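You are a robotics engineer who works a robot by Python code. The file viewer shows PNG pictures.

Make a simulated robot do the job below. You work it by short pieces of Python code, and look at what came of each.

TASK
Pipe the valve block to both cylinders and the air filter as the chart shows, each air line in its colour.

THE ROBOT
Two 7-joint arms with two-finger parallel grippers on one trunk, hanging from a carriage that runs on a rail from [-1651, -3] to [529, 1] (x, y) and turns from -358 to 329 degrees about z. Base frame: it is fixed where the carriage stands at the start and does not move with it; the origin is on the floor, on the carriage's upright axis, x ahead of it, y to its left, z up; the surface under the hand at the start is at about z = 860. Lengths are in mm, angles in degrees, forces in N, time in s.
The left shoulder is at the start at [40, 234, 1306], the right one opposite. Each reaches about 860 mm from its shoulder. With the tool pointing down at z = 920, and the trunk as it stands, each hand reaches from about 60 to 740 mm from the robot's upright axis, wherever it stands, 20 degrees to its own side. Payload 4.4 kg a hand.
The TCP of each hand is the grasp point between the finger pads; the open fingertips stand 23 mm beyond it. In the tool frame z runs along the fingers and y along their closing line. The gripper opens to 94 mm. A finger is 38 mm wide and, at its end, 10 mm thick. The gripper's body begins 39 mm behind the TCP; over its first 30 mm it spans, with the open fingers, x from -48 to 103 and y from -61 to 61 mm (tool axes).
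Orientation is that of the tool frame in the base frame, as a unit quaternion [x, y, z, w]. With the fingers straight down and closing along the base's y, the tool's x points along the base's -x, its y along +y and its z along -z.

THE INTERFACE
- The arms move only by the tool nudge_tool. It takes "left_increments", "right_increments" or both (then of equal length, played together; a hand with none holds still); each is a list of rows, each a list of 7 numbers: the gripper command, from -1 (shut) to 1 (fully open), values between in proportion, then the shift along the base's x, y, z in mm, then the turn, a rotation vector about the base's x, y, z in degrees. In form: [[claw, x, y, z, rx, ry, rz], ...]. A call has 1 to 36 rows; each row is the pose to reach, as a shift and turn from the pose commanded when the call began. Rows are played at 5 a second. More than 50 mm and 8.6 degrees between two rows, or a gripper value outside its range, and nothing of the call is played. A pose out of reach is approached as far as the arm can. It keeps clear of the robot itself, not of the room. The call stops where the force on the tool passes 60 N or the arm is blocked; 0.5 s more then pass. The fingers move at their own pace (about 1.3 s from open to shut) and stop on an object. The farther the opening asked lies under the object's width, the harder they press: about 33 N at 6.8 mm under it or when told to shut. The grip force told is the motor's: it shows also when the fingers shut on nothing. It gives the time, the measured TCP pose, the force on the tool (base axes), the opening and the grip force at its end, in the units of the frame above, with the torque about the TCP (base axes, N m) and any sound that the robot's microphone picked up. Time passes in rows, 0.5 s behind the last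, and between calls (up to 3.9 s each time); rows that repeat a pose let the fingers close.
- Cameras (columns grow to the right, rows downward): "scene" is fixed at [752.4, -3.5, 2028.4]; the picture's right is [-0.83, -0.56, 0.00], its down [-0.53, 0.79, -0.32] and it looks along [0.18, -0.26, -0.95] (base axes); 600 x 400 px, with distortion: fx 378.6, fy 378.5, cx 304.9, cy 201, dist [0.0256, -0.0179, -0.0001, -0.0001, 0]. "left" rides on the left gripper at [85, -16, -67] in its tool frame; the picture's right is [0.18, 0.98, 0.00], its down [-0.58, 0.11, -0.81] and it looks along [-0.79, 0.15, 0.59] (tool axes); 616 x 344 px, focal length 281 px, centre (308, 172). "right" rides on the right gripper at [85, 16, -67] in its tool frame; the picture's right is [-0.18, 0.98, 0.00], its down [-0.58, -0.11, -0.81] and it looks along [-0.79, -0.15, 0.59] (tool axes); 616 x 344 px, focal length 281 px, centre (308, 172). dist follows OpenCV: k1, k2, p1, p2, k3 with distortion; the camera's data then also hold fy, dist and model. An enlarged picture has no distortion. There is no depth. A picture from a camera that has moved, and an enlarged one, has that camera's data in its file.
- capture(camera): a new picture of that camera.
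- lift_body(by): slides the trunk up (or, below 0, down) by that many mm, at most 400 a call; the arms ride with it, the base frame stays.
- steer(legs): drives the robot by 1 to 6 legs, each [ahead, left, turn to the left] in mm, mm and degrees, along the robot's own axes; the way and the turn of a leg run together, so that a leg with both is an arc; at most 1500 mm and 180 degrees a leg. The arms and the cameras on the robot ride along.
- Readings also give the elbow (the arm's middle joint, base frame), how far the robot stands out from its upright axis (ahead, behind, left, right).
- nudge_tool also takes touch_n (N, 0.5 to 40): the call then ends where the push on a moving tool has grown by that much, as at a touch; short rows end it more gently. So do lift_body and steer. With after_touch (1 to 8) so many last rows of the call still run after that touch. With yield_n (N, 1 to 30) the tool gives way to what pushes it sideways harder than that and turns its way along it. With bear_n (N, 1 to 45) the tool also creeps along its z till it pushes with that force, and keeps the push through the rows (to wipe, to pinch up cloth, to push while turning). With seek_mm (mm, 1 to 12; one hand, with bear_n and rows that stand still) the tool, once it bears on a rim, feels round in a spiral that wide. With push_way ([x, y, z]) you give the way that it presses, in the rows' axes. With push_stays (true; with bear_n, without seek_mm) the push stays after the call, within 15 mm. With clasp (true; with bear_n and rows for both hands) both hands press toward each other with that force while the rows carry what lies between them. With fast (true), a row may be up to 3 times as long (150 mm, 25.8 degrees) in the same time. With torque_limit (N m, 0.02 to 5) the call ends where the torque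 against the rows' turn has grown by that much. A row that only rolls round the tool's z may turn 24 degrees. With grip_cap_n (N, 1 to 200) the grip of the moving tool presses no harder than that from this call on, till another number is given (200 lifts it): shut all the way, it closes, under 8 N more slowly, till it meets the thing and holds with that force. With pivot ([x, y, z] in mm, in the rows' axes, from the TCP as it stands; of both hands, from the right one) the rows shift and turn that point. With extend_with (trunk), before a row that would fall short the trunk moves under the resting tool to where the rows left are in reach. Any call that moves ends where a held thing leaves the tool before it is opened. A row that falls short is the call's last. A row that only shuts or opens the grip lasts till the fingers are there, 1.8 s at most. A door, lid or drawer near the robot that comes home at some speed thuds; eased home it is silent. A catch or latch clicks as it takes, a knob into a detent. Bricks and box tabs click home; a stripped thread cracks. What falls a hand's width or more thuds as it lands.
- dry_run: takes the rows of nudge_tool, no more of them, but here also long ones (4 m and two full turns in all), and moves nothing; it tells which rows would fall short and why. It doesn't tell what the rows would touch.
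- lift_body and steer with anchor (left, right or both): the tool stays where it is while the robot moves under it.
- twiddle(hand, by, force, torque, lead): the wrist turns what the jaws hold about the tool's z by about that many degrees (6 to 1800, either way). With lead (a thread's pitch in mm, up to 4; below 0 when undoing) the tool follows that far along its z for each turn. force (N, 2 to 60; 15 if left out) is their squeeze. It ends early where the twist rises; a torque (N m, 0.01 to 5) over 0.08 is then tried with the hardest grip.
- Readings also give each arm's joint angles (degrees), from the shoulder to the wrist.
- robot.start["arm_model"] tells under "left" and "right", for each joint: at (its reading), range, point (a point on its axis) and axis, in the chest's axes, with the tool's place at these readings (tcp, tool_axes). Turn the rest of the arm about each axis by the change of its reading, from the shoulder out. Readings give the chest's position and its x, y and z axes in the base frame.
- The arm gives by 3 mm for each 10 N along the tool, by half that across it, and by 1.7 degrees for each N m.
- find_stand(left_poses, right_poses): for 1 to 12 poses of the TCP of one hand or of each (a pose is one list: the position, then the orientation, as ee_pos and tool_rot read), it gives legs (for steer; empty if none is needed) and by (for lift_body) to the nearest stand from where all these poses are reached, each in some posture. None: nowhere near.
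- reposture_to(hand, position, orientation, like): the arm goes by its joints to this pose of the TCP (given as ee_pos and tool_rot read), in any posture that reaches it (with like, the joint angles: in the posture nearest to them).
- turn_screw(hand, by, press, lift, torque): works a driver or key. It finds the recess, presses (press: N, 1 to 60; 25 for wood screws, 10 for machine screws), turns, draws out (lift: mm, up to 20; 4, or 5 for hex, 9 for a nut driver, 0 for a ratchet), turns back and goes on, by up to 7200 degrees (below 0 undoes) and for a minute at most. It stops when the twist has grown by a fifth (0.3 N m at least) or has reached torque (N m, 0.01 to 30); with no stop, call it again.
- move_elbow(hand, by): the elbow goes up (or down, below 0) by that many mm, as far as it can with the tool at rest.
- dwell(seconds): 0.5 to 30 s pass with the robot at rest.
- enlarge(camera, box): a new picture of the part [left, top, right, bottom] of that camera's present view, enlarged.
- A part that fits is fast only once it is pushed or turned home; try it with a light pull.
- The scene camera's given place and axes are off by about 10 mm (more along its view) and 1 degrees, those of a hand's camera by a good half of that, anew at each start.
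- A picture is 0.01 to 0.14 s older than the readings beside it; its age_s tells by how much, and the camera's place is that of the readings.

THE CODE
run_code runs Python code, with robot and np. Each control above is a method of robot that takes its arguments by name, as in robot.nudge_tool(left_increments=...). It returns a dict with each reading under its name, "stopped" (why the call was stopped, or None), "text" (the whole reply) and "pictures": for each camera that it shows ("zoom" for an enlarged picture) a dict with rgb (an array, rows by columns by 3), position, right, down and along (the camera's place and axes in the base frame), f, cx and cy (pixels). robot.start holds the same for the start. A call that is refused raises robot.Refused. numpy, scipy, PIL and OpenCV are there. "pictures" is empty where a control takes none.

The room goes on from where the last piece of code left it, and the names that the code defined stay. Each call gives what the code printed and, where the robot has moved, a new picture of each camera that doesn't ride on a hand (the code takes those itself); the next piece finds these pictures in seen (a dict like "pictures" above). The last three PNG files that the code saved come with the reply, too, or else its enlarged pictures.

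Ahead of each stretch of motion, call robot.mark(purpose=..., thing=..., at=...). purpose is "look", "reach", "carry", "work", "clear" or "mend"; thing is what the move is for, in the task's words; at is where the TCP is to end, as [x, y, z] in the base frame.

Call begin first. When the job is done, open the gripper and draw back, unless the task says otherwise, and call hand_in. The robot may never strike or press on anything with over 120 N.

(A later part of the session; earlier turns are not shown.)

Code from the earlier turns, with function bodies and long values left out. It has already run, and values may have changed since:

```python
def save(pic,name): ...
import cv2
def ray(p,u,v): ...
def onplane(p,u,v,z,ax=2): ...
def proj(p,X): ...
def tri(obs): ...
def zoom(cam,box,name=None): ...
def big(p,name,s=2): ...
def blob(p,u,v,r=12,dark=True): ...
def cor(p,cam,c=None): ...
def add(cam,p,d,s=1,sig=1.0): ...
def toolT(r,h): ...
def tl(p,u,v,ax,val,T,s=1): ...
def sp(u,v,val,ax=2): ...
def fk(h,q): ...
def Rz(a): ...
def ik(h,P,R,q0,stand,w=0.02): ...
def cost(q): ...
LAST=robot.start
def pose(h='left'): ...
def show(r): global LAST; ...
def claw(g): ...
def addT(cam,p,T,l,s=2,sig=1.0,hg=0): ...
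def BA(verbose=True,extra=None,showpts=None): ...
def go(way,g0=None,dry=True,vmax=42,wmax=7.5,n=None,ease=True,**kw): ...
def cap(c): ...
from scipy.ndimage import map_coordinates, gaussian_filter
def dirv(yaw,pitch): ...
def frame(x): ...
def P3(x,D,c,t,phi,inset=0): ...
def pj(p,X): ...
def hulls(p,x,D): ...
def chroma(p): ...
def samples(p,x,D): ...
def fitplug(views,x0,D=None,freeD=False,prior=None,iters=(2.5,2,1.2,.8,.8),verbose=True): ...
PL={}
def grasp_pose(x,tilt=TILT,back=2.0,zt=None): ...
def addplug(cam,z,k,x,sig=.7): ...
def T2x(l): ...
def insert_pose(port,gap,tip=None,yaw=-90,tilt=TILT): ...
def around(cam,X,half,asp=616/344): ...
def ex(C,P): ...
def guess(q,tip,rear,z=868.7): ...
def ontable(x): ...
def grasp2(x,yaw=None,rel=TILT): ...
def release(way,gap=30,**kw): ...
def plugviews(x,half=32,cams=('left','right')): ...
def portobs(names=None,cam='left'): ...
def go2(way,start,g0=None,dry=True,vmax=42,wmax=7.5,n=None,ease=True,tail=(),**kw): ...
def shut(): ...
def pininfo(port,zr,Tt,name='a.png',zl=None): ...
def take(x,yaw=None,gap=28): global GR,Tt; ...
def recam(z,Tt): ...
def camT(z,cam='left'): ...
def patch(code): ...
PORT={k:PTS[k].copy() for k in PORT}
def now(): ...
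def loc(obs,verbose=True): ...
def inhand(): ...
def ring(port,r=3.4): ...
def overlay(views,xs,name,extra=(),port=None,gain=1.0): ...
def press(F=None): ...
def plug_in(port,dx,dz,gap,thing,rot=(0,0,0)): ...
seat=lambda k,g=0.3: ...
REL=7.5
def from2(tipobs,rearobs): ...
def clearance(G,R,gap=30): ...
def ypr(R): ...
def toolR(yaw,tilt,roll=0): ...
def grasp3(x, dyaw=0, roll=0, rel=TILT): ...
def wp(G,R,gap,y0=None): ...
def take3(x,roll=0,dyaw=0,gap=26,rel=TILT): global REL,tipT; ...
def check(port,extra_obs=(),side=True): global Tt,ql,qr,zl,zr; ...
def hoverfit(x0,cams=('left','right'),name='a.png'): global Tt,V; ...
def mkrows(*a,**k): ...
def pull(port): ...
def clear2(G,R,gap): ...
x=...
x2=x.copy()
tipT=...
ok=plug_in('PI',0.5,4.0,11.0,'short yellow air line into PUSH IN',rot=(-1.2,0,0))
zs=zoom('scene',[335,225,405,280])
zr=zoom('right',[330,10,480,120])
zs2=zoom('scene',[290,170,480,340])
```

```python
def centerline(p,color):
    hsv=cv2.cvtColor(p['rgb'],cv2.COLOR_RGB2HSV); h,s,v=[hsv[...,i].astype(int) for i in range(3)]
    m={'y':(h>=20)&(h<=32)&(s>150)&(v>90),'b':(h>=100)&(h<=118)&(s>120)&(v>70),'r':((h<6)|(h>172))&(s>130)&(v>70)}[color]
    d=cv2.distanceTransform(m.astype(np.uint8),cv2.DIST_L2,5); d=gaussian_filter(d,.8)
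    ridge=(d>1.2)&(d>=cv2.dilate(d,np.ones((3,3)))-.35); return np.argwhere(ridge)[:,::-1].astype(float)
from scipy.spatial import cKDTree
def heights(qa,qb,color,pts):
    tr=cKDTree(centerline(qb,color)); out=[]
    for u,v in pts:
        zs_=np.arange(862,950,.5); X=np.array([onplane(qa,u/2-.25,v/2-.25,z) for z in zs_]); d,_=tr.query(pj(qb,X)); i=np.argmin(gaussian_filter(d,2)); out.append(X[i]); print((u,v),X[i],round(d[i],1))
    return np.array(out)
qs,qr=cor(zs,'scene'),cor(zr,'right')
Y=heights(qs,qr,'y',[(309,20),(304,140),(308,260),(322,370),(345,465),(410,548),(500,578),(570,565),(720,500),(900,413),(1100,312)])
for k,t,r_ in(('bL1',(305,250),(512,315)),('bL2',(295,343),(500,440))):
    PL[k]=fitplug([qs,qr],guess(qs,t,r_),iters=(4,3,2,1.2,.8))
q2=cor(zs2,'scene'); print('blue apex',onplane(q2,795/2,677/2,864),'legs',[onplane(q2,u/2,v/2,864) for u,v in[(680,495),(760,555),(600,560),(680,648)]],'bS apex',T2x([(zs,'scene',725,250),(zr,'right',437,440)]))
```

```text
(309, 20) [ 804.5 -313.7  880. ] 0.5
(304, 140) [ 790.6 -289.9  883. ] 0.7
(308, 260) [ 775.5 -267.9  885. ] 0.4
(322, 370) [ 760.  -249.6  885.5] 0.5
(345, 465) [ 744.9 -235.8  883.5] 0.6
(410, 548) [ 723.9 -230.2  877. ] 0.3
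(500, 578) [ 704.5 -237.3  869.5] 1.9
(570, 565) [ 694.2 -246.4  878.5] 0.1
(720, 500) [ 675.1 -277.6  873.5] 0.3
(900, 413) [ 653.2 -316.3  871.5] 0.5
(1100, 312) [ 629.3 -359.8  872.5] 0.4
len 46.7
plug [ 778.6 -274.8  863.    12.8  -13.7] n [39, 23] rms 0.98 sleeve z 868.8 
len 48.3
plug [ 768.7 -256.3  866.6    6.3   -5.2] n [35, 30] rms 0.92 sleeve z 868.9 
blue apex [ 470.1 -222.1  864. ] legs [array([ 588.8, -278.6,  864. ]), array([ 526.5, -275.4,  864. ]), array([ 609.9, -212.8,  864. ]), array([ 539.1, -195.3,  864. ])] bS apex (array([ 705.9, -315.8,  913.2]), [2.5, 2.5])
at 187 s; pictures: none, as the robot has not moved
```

```python
GH=np.array([610,-213,885.2])
way=[((1166,-432,958),-90,10,30),((950,-330,990),-55,5,26),((680,-240,965),-25,0,24),(GH+[0,0,40],-18,0,24)]
rows=mkrows(way+[(GH,-18,0,24),(GH+[115,8,0],-18,0,24),((850,-245,930),5,6,28),((850,-245,890),10,6,28)],g0=30); print(len(rows),robot.dry_run(left_increments=rows[:36])['text'])
q=np.array(LAST['left_joint angles'])
for P,y,t in[(w[0],w[1],w[2]) for w in way]+[(GH,-18,0),(GH+[115,8,0],-18,0),((850,-245,890),10,6),((990,-235,900),5,8)]:
    q,e,el=ik('left',P,toolR(y,t),q,(512,-90,1309)); print(P,q,round(e,1),el)
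```

```text
27 left hand would fall short: row 14 (row 14: joint 4 at its end (1 is at the shoulder); short by 30.0 mm and 3.0 degrees; another posture of the arm reaches the last pose; with extend_with the robot looks for a place from which the rows are in reach)
(1166, -432, 958) [ 35.1  79.7 -56.7  77.   87.1 -57.7  -5.2] 0.0 [1110.2 -107.3 1243.2]
(950, -330, 990) [ 30.7  87.5 -59.4 126.2  65.1 -67.5  78.7] 0.0 [1119.3  -75.8 1279.9]
(680, -240, 965) [  24.    44.4  -63.6  143.    43.1 -106.8  145.2] 6.3 [ 988.3 -169.6 1052.3]
[ 610.  -213.   925.2] [  19.4   32.1  -70.9  138.    30.7 -110.5  155.3] 0.0 [ 920.3 -160.5  998.4]
[ 610.  -213.   885.2] [  17.6   33.3  -73.   132.5   27.1 -103.6  153. ] 0.0 [ 926.8 -148.5  997.7]
[ 725.  -205.   885.2] [ 14.4  55.  -69.5 138.4  30.7 -88.9 147.8] 0.0 [1036.2 -110.  1080.2]
(850, -245, 890) [ 13.4  71.4 -60.9 132.4  41.2 -78.2 162.9] 0.0 [1092.5  -88.5 1170.9]
(990, -235, 900) [ 11.3  90.5 -63.1 123.9  49.1 -55.4 145.7] 0.0 [1121.1  -58.7 1287.6]
at 187 s; pictures: scene
```

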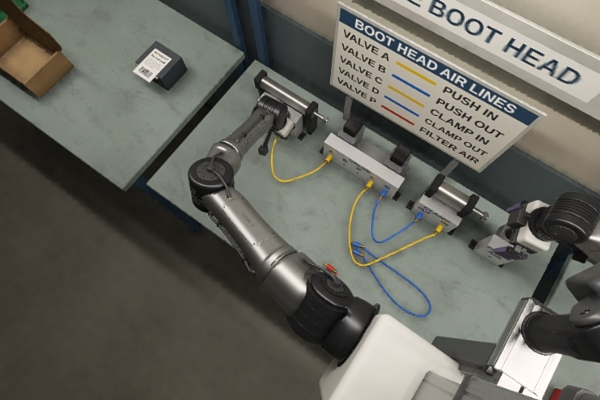

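```python
robot.mark(purpose='reach',thing='long blue air line',at=GH.tolist())
r=release([((1166,-432,958),-90,10,30),((950,-350,980),-58,5,26),((700,-305,962),-30,0,24),((625,-245,940),-20,0,24),(GH+[0,0,32],-18,0,24)])
if r:
    L_=cap('left'); Tt=now(); q=recam(L_,Tt); C=centerline(q,'b'); W=np.array([onplane(q,u,v,864.3) for u,v in C]); Lc=(W-Tt[0])@Tt[1]
    m=(abs(Lc[:,1])<25)&(abs(Lc[:,0])<45); print(np.polyfit(-Lc[m,0],Lc[m,1],1).round(3).tolist(),m.sum(),Lc[m,0].min(),Lc[m,0].max()); big(L_,'a.png')
```

```text
t 192.9 stopped None | L [ 609.8 -209.2  916. ] [-18.19, -0.32, -0.17] F [-0.6, 0.2, 0.3] T [-0.01, -0.02, -0.01] gap 24.5 grip 0.0 q [21.5, 33.6, -75.2, 136.9, 30.6, -106.5, 157.3] el [927.0, -166.4, 1008.4]
{"left joints allow a turn about the tool's z of": [360.0, -30.0]}
[-0.021, -4.631] 233 -44.568008961348596 38.50410232515189
at 193 s; pictures: scene, a.png
```

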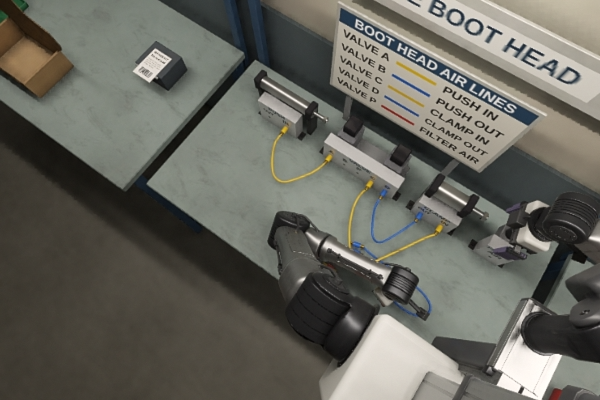

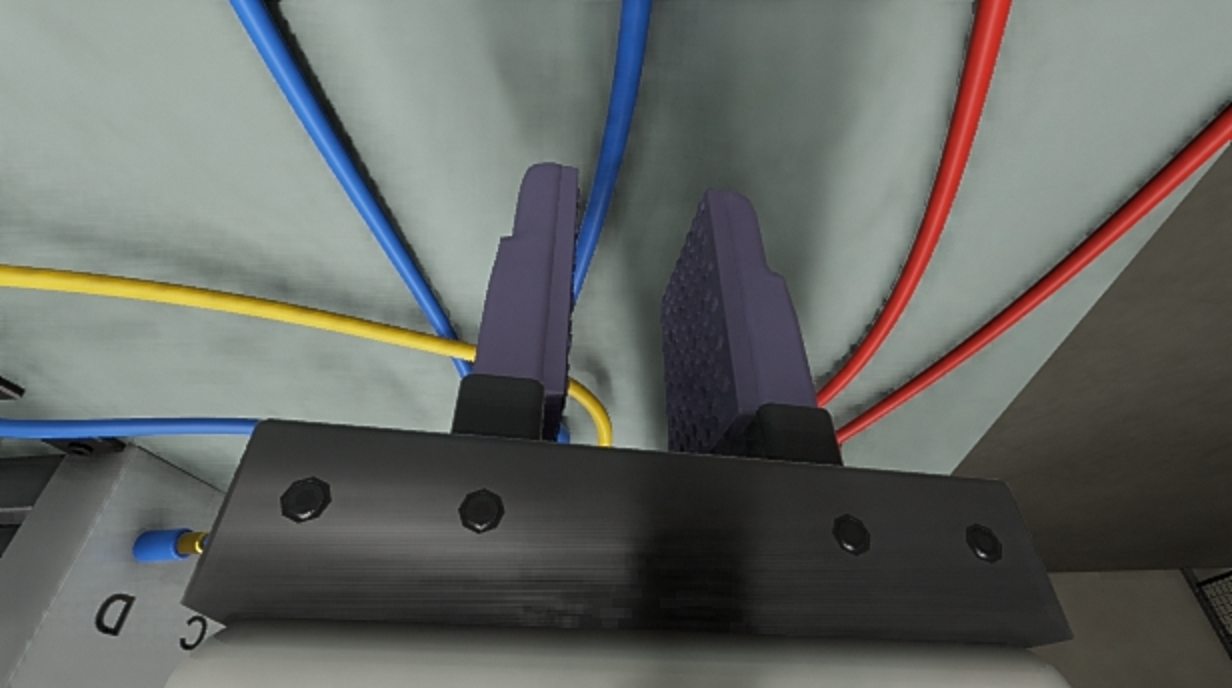

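```python
G=Tt[0]+Tt[1][:,1]*-4.6; G[2]=885.4
r=go2([(G+[0,0,12],-19,0,24),(G,-19,0,20)],Tt,g0=24,vmax=5,touch_n=6)
if r and not r['stopped']:
    r=show(robot.nudge_tool(left_increments=[[claw(2.5),0,0,0,0,0,0]]))
    if r['left_gripper_force']>3:
        robot.mark(purpose='carry',thing='long blue air line',at=(G+[60,5,1.5]).tolist())
        r=go([(pose()[0]+[60,5,1.5],-19,0,2.5)],vmax=10)
zs=zoom('scene',[300,205,420,300]); big(zs,'a.png'); zr=zoom('right',[330,30,480,140]); big(zr,'b.png')
```

```text
t 195.1 stopped None | L [ 607.8 -213.   886.2] [-18.75, -0.36, 0.06] F [0.4, -0.9, -1.0] T [0.0, 0.04, -0.01] gap 20.6 grip 0.1 q [20.4, 34.0, -75.9, 132.0, 28.5, -101.5, 154.3] el [928.9, -162.2, 1008.6]
{"left joints allow a turn about the tool's z of": [360.0, -90.0]}
t 195.8 stopped None | L [ 607.6 -213.1  886.2] [-18.75, -0.36, 0.06] F [-0.7, -0.5, 0.0] T [0.03, -0.02, 0.01] gap 6.0 grip 9.3 q [20.3, 34.0, -75.9, 132.0, 28.5, -101.5, 154.3] el [928.9, -162.2, 1008.6]
{"left joints allow a turn about the tool's z of": [360.0, -90.0]}
t 198.1 stopped None | L [ 667.9 -207.9  888.1] [-19.23, -0.15, 0.21] F [0.2, 0.8, 0.2] T [0.03, 0.04, -0.02] gap 5.6 grip 13.1 q [19.3, 45.0, -74.7, 136.3, 30.0, -95.7, 151.4] el [988.5, -141.0, 1046.8]
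{"left joints allow a turn about the tool's z of": [360.0, -100.0]}
at 198 s; pictures: scene, a.png, b.png
```

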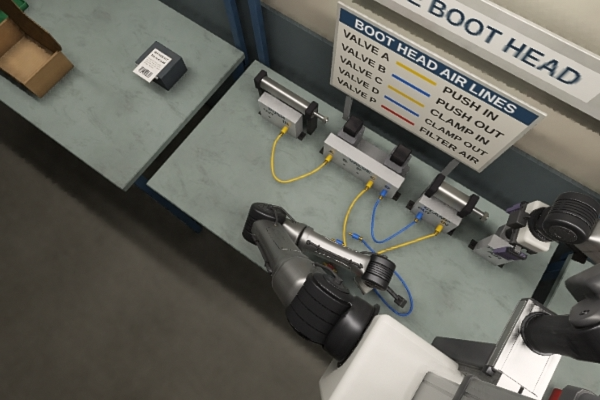

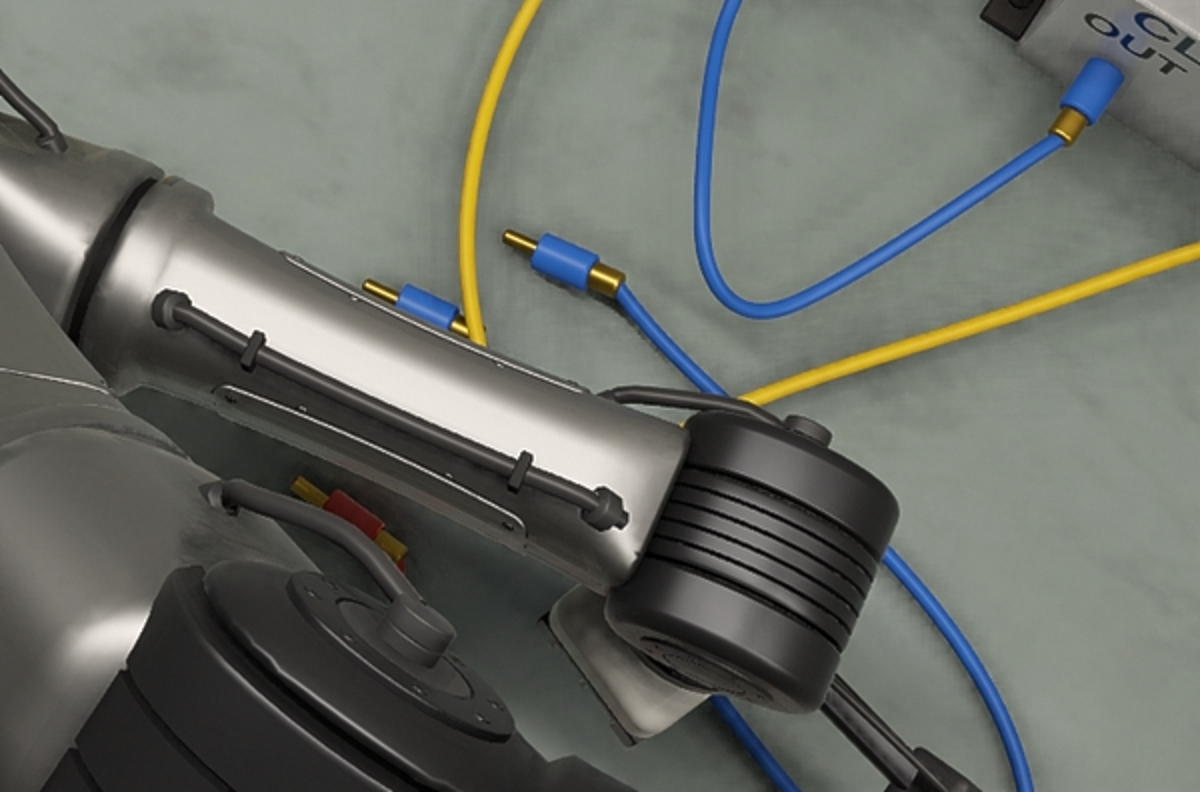

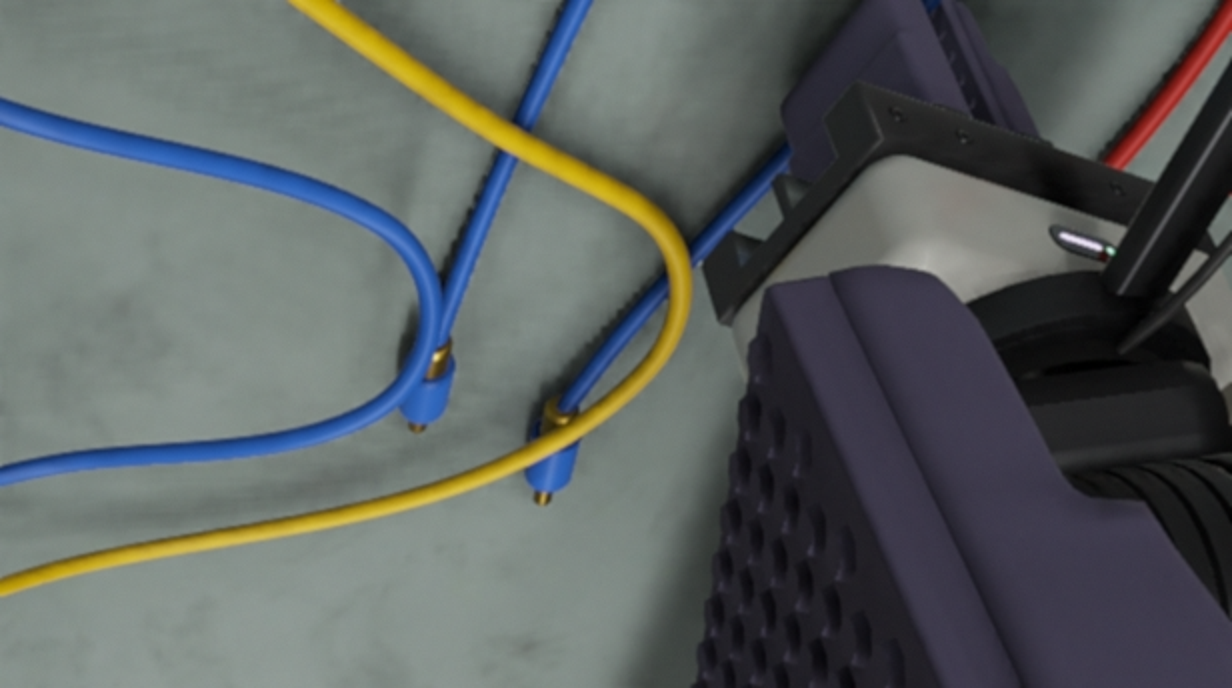

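```python
robot.mark(purpose='carry',thing='long blue air line',at=(pose()[0]+[64,10,0]).tolist())
r=go([(pose()[0]+[64,10,0],-19,0,2.5)],vmax=12)
zs=zoom('scene',[290,195,410,290]); big(zs,'a.png'); zr=zoom('right',[330,50,480,160]); big(zr,'b.png'); big(cap('left'),'c.png')
```

```text
t 200.0 stopped None | L [ 733.4 -198.   887.5] [-18.89, 0.26, -0.19] F [0.2, 0.6, 1.0] T [0.02, 0.01, -0.01] gap 5.6 grip 13.2 q [16.9, 57.3, -73.7, 138.9, 30.1, -86.4, 148.7] el [1043.4, -113.5, 1097.7]
{"left joints allow a turn about the tool's z of": [360.0, -110.0]}
at 200 s; pictures: scene, a.png, b.png, c.png
```

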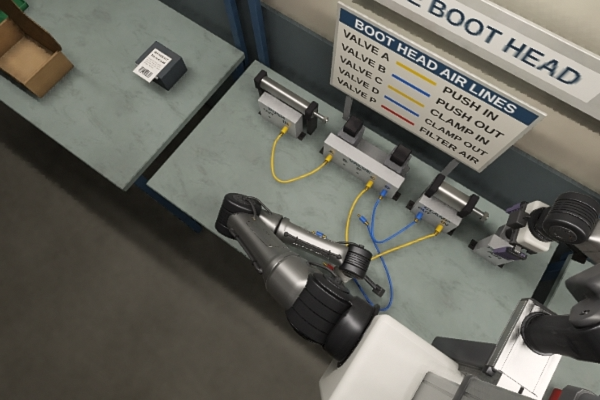

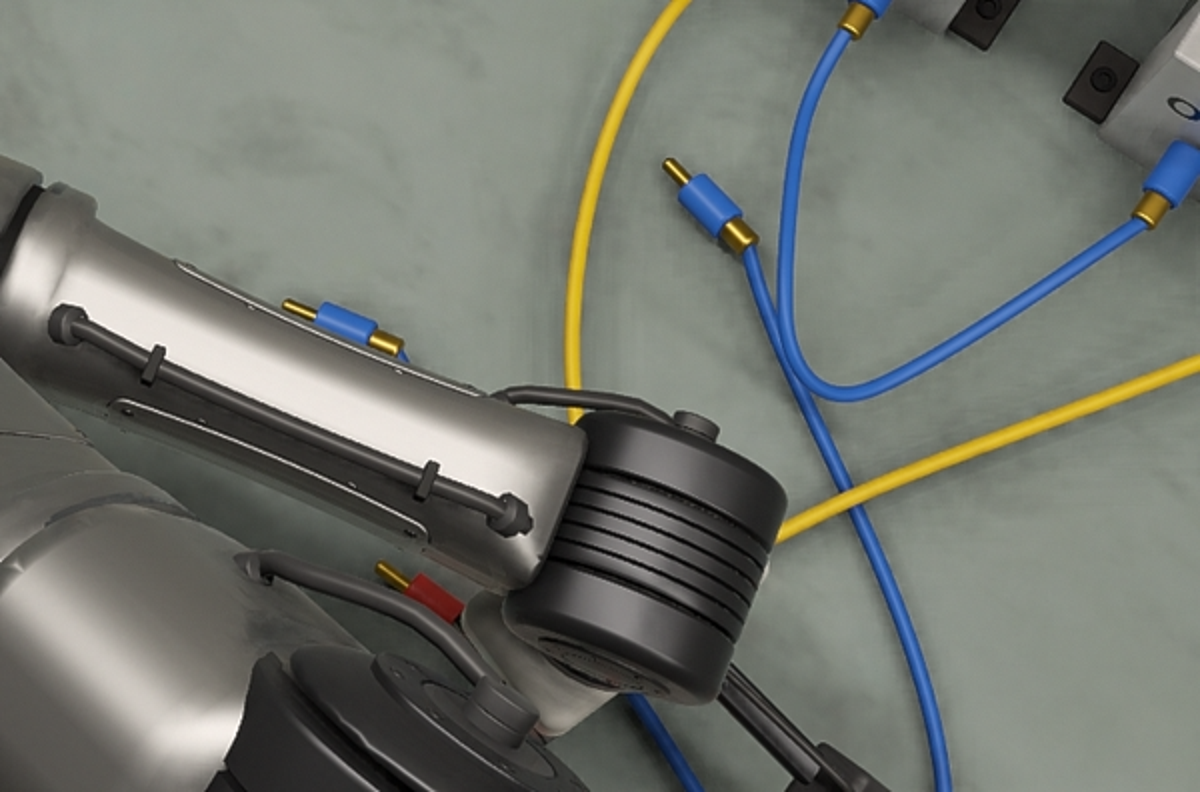

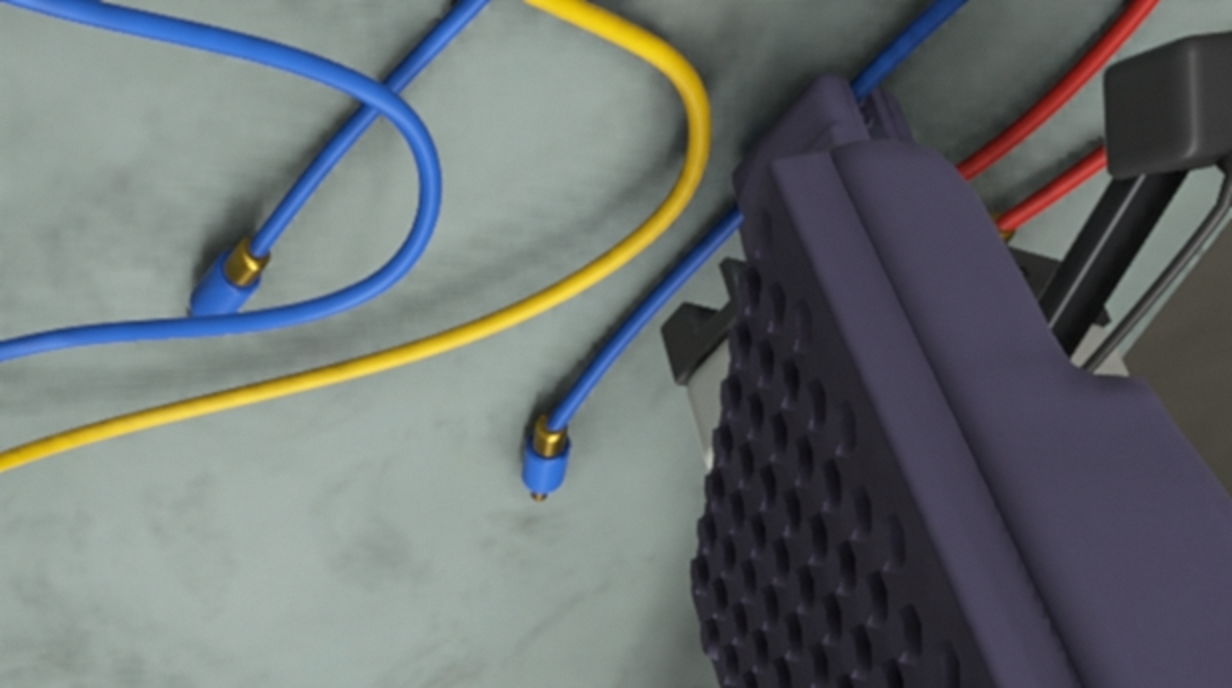

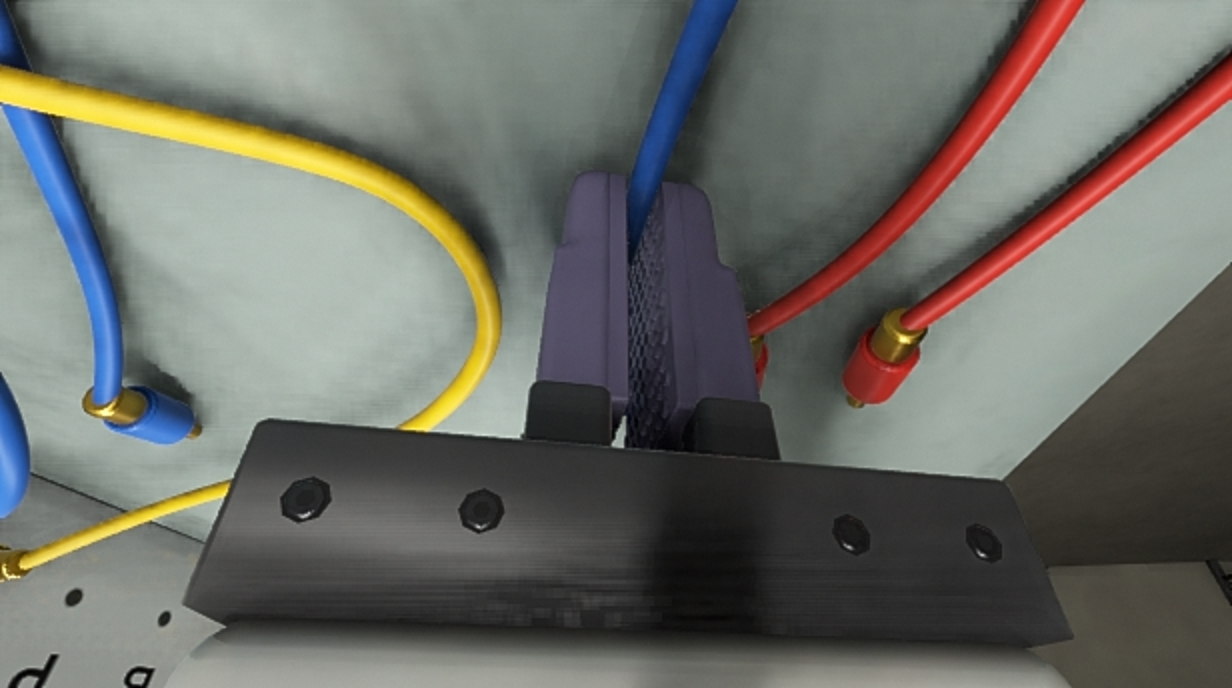

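```python
robot.mark(purpose='carry',thing='long blue air line',at=[975,-195,893])
r=go([((770,-196,912),-17,0,2.5),((860,-194,922),-15,0,2.5),((930,-194,918),-15,0,2.5)],vmax=18)
zs=zoom('scene',[260,160,420,300]); big(zs,'a.png'); big(cap('right'),'b.png')
```

```text
t 203.4 stopped None | L [ 928.7 -193.4  917.5] [-15.06, 0.02, -0.11] F [-1.1, -0.7, 0.3] T [-0.02, 0.02, -0.01] gap 5.6 grip 13.1 q [11.9, 92.7, -68.8, 133.9, 44.8, -50.6, 133.7] el [1121.4, -48.1, 1305.4]
{"left joints allow a turn about the tool's z of": [300.0, -40.0]}
at 204 s; pictures: scene, a.png, b.png
```

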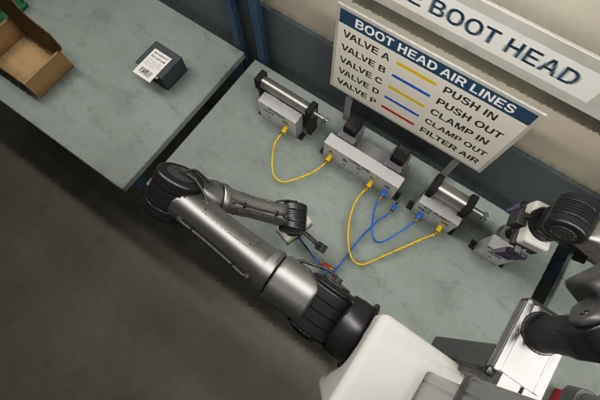

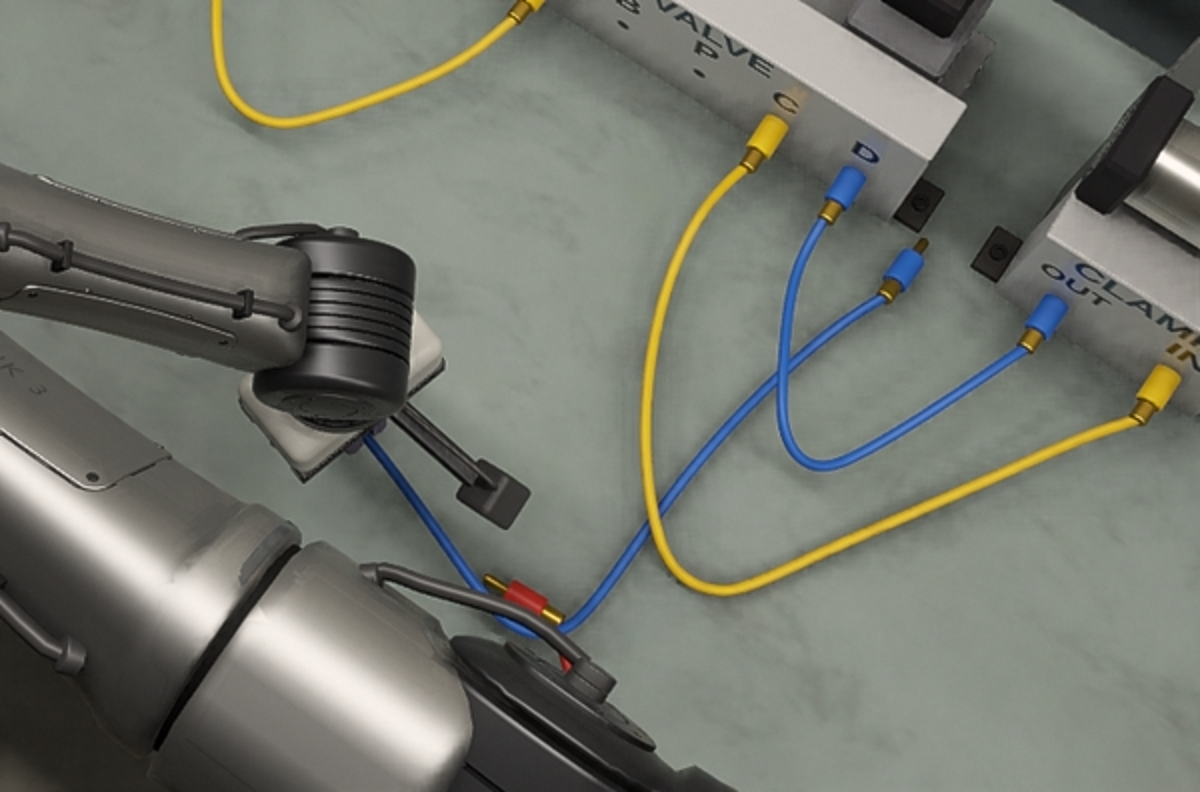

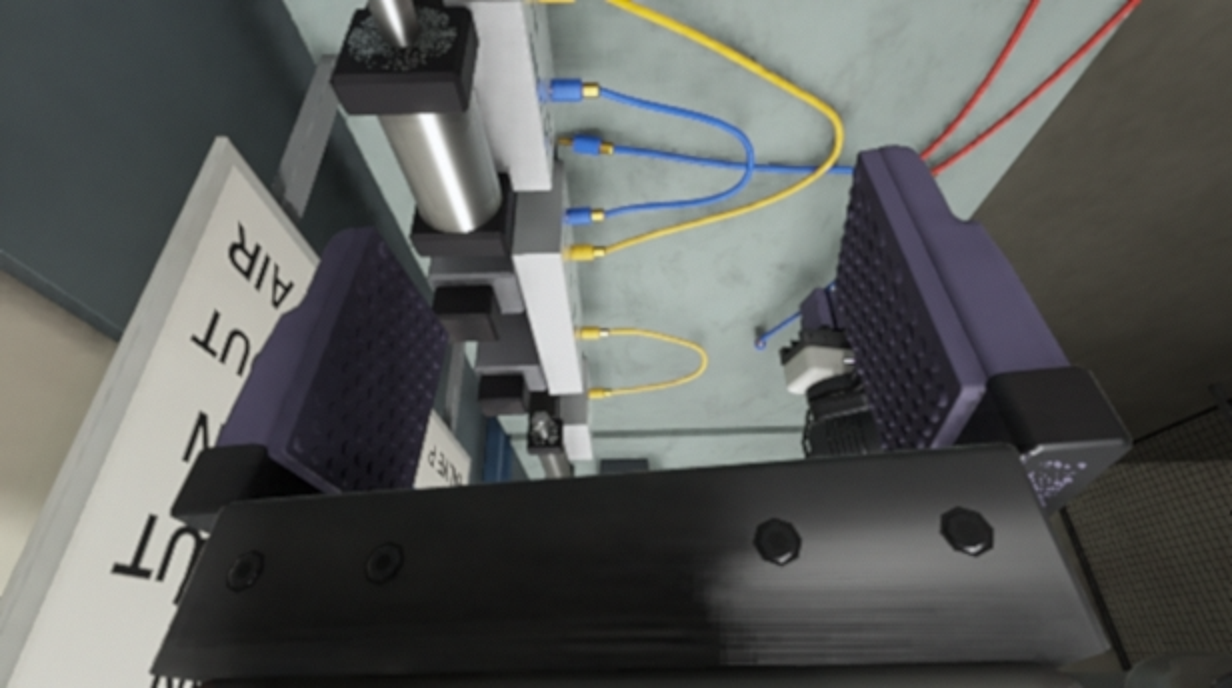

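```python
zs=zoom('scene',[310,250,355,285]); big(zs,'a.png'); zr=zoom('right',[350,140,430,190]); big(zr,'b.png')
q=cor(zs,'scene'); x=fitplug([q],[808,-173,866,0,-5],prior=ontable,iters=(6,4,3,2,1))
```

```text
plug [ 799.7 -167.6  896.8  114.7   83.1] n [11] rms 0.61 sleeve z 872.5
at 204 s; pictures: a.png, b.png
```

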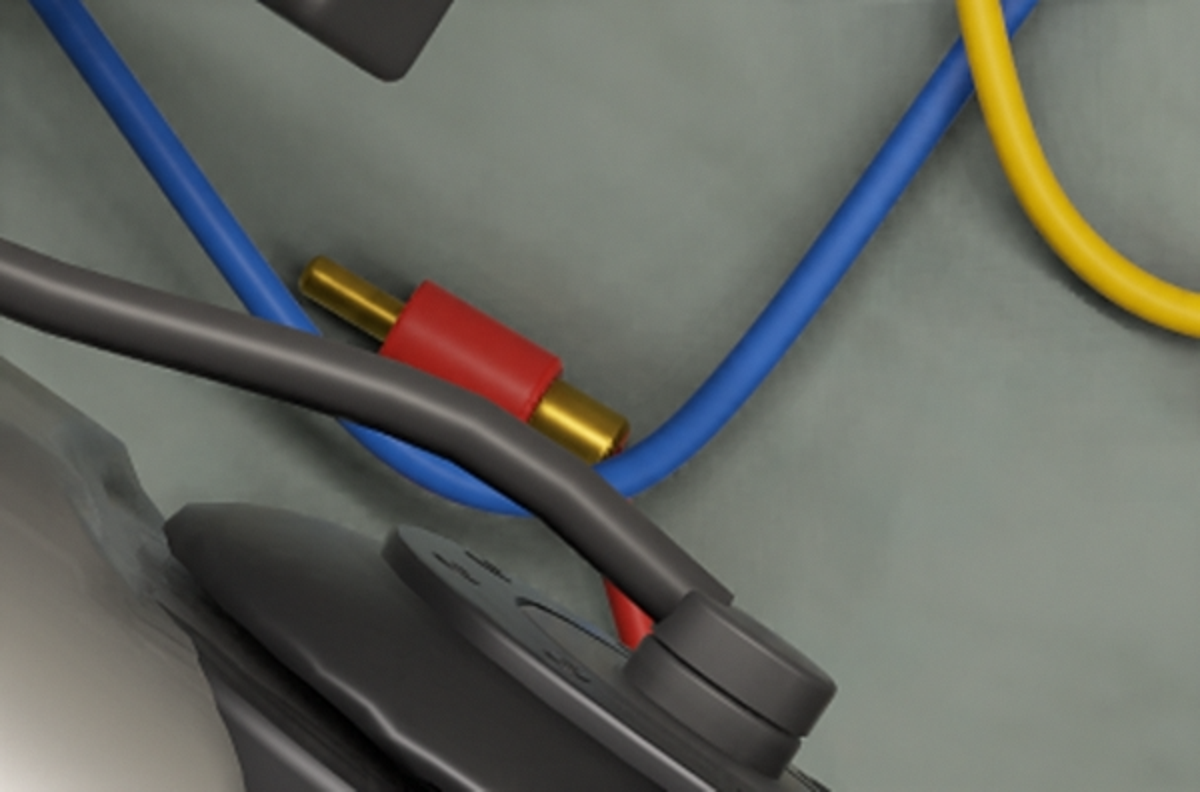

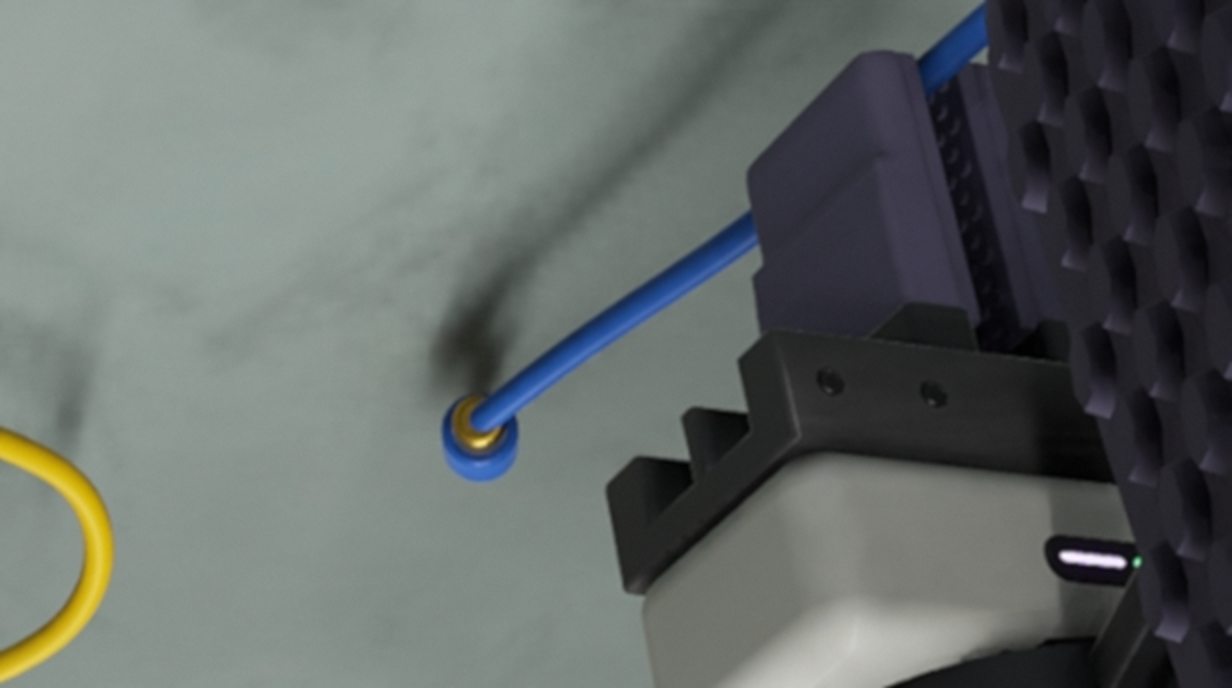

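```python
robot.mark(purpose='carry',thing='long blue air line',at=[1215,-167,888])
r=go([((950,-192,948),-15,0,2.5),((1060,-180,955),-15,0,2.5),((1180,-170,925),-15,0,2.5)],vmax=20)
zs=zoom('scene',[200,140,420,300]); big(zs,'a.png'); big(cap('right'),'b.png')
```

```text
t 207.1 stopped None | L [1180.  -171.7  926.7] [-15.06, 0.02, -0.11] F [0.6, 0.2, -0.6] T [0.01, 0.02, -0.04] gap 5.6 grip 13.0 q [11.7, 104.2, -76.4, 98.1, 105.2, -25.8, 61.7] el [1114.6, -35.4, 1378.9]
{"left joints allow a turn about the tool's z of": [230.0, -150.0]}
at 207 s; pictures: scene, a.png, b.png
```

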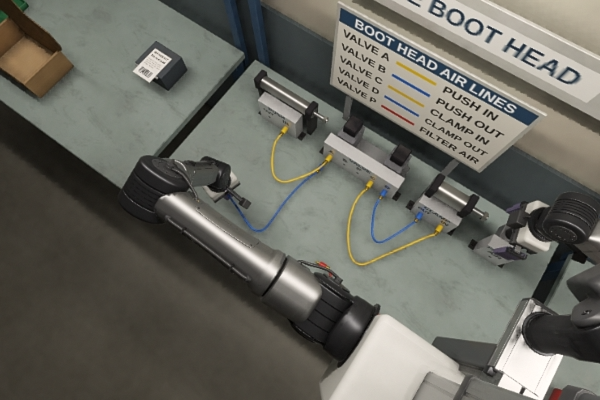

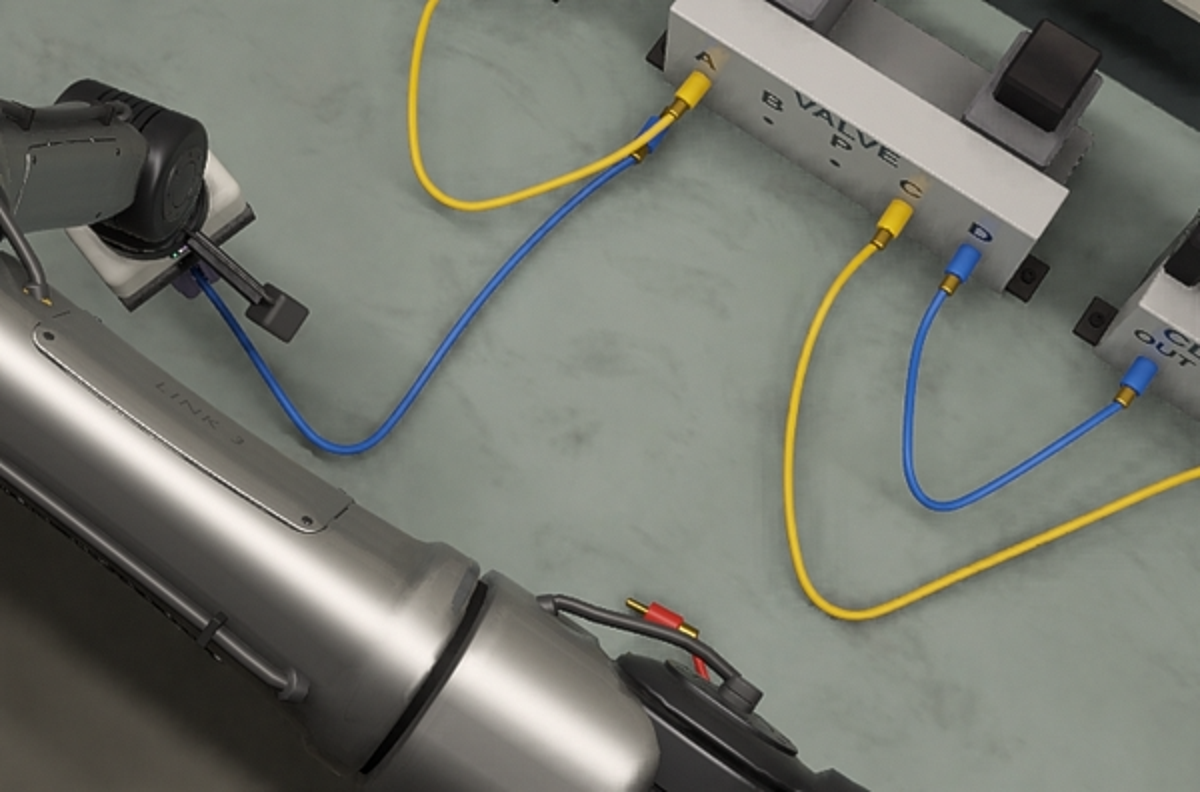

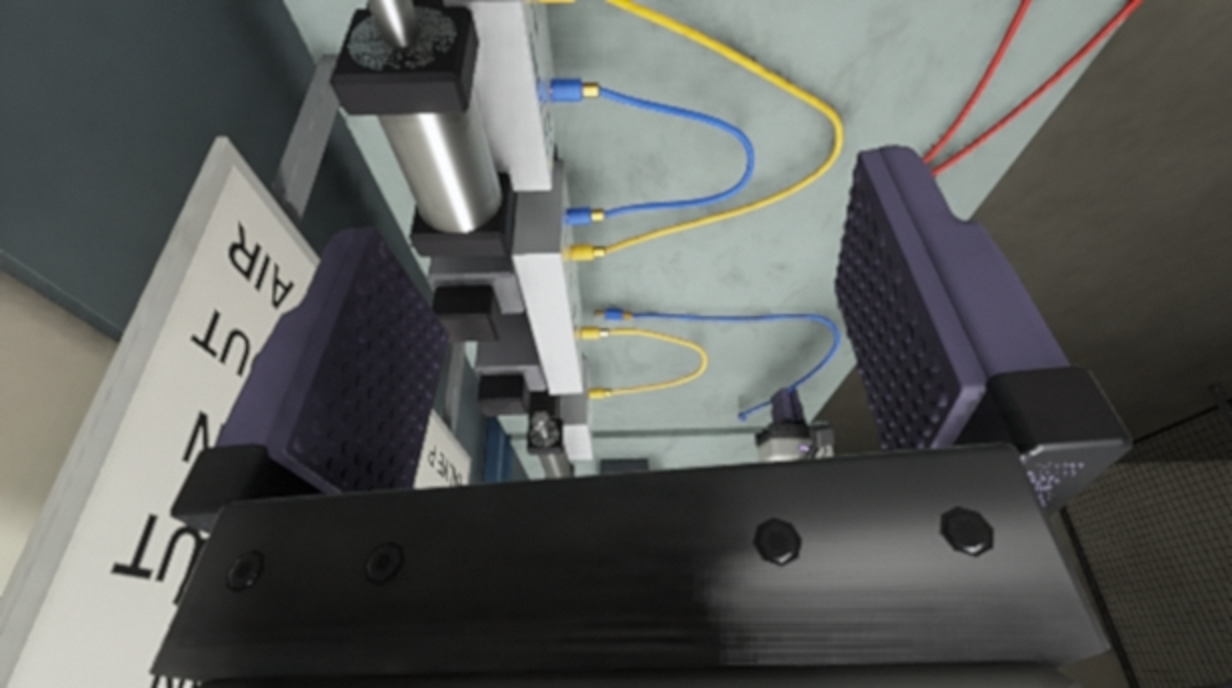

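```python
robot.mark(purpose='carry',thing='long blue air line',at=[1100,-172,887])
r=go2([((1140,-172,905),-15,0,2.5),((1100,-172,887),-15,0,2.5)],now(),vmax=14)
zs=zoom('scene',[230,140,360,250]); big(zs,'a.png'); zr=zoom('right',[280,130,430,215]); big(zr,'b.png')
q=cor(zs,'scene'); C=centerline(q,'b'); W=np.array([onplane(q,u,v,865) for u,v in C]); Cy=centerline(q,'y'); Wy=np.array([onplane(q,u,v,892) for u,v in Cy])
for y in range(-420,-240,20):
    m=(abs(W[:,1]-y)<3)&(W[:,0]<1080); my=(abs(Wy[:,1]-y)<3)&(Wy[:,0]<1090)&(Wy[:,0]>900)
    print(y,W[m,0].mean().round(1) if m.any() else None,Wy[my,0].mean().round(1) if my.any() else None)
```

```text
t 209.3 stopped None | L [1101.2 -170.8  887.9] [-14.59, 0.01, -0.11] F [-0.2, 0.3, -0.2] T [0.01, 0.0, 0.01] gap 5.6 grip 13.7 q [7.3, 99.7, -73.6, 108.3, 72.7, -24.6, 97.1] el [1119.6, -43.1, 1352.2]
{"left joints allow a turn about the tool's z of": [360.0, -70.0]}
-420 773.5 992.9
-400 924.1 999.5
-380 916.0 1009.2
-360 870.4 1021.7
-340 852.8 1034.7
-320 1027.9 1050.8
-300 1015.6 None
-280 1002.7 None
-260 988.8 None
at 209 s; pictures: scene, a.png, b.png
```

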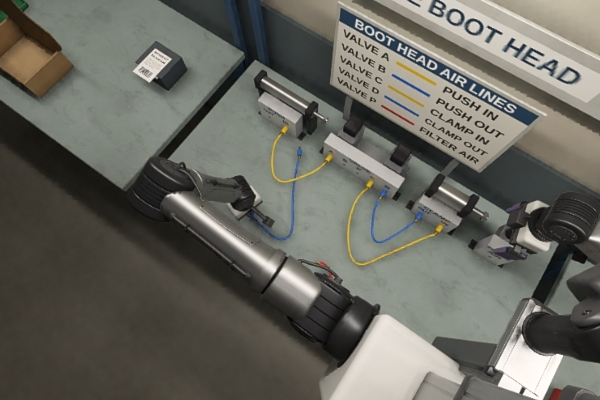

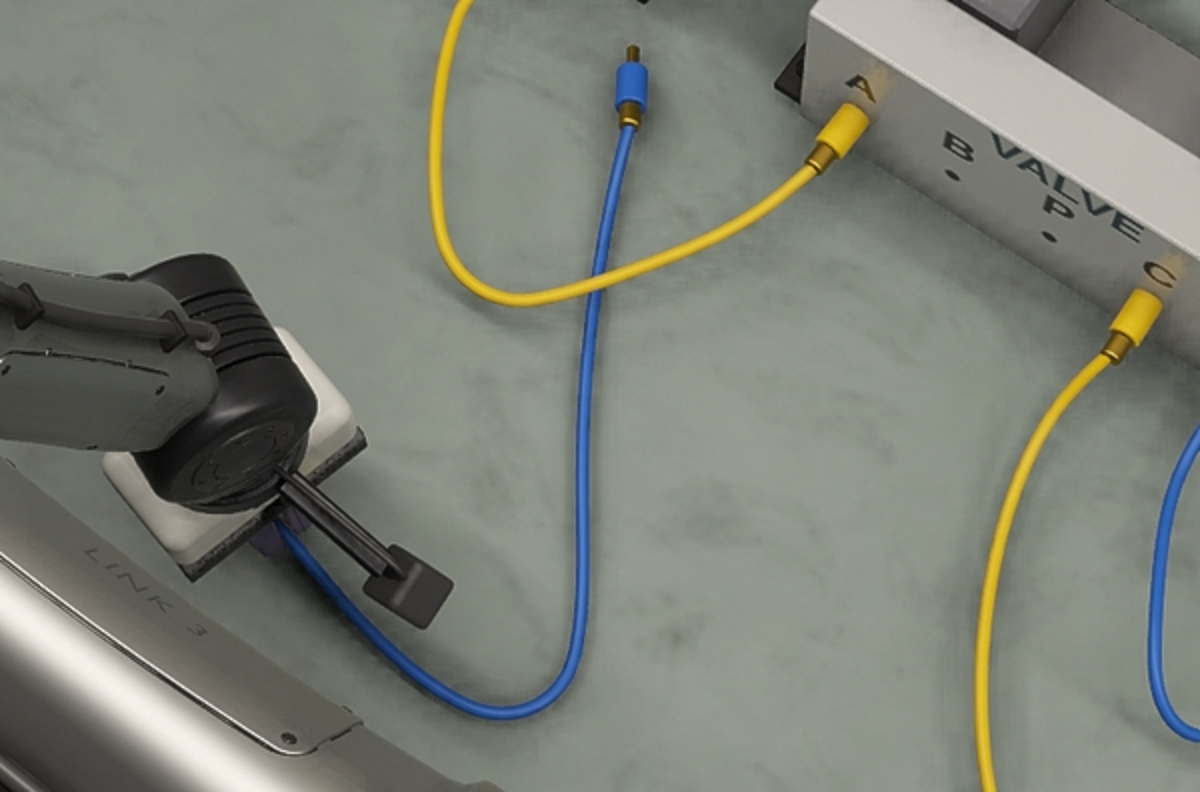

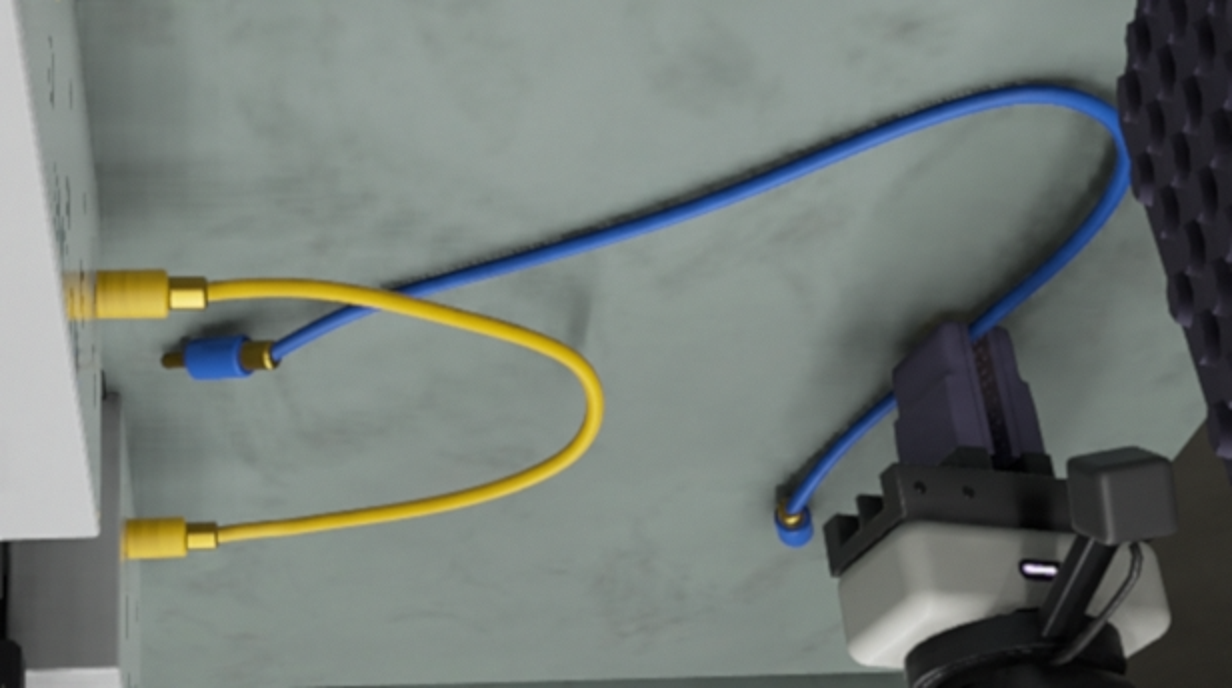

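```python
robot.mark(purpose='mend',thing='long blue air line',at=[985,-160,889])
r=go2([((1045,-163,890),-24,0,2.5),((985,-160,888.5),-34,0,2.5)],now(),vmax=14,wmax=3)
zs=zoom('scene',[230,140,390,275]); big(zs,'a.png'); zr=zoom('right',[280,115,440,205]); big(zr,'b.png')
```

```text
t 212.0 stopped None | L [ 984.7 -158.7  887.2] [-34.08, -0.11, -0.03] F [-0.6, -0.4, 0.0] T [0.03, 0.02, 0.01] gap 5.6 grip 13.5 q [8.7, 95.8, -75.5, 125.8, 41.0, -36.9, 112.6] el [1121.8, -47.1, 1326.0]
{"left joints allow a turn about the tool's z of": [290.0, -60.0]}
at 212 s; pictures: scene, a.png, b.png
```

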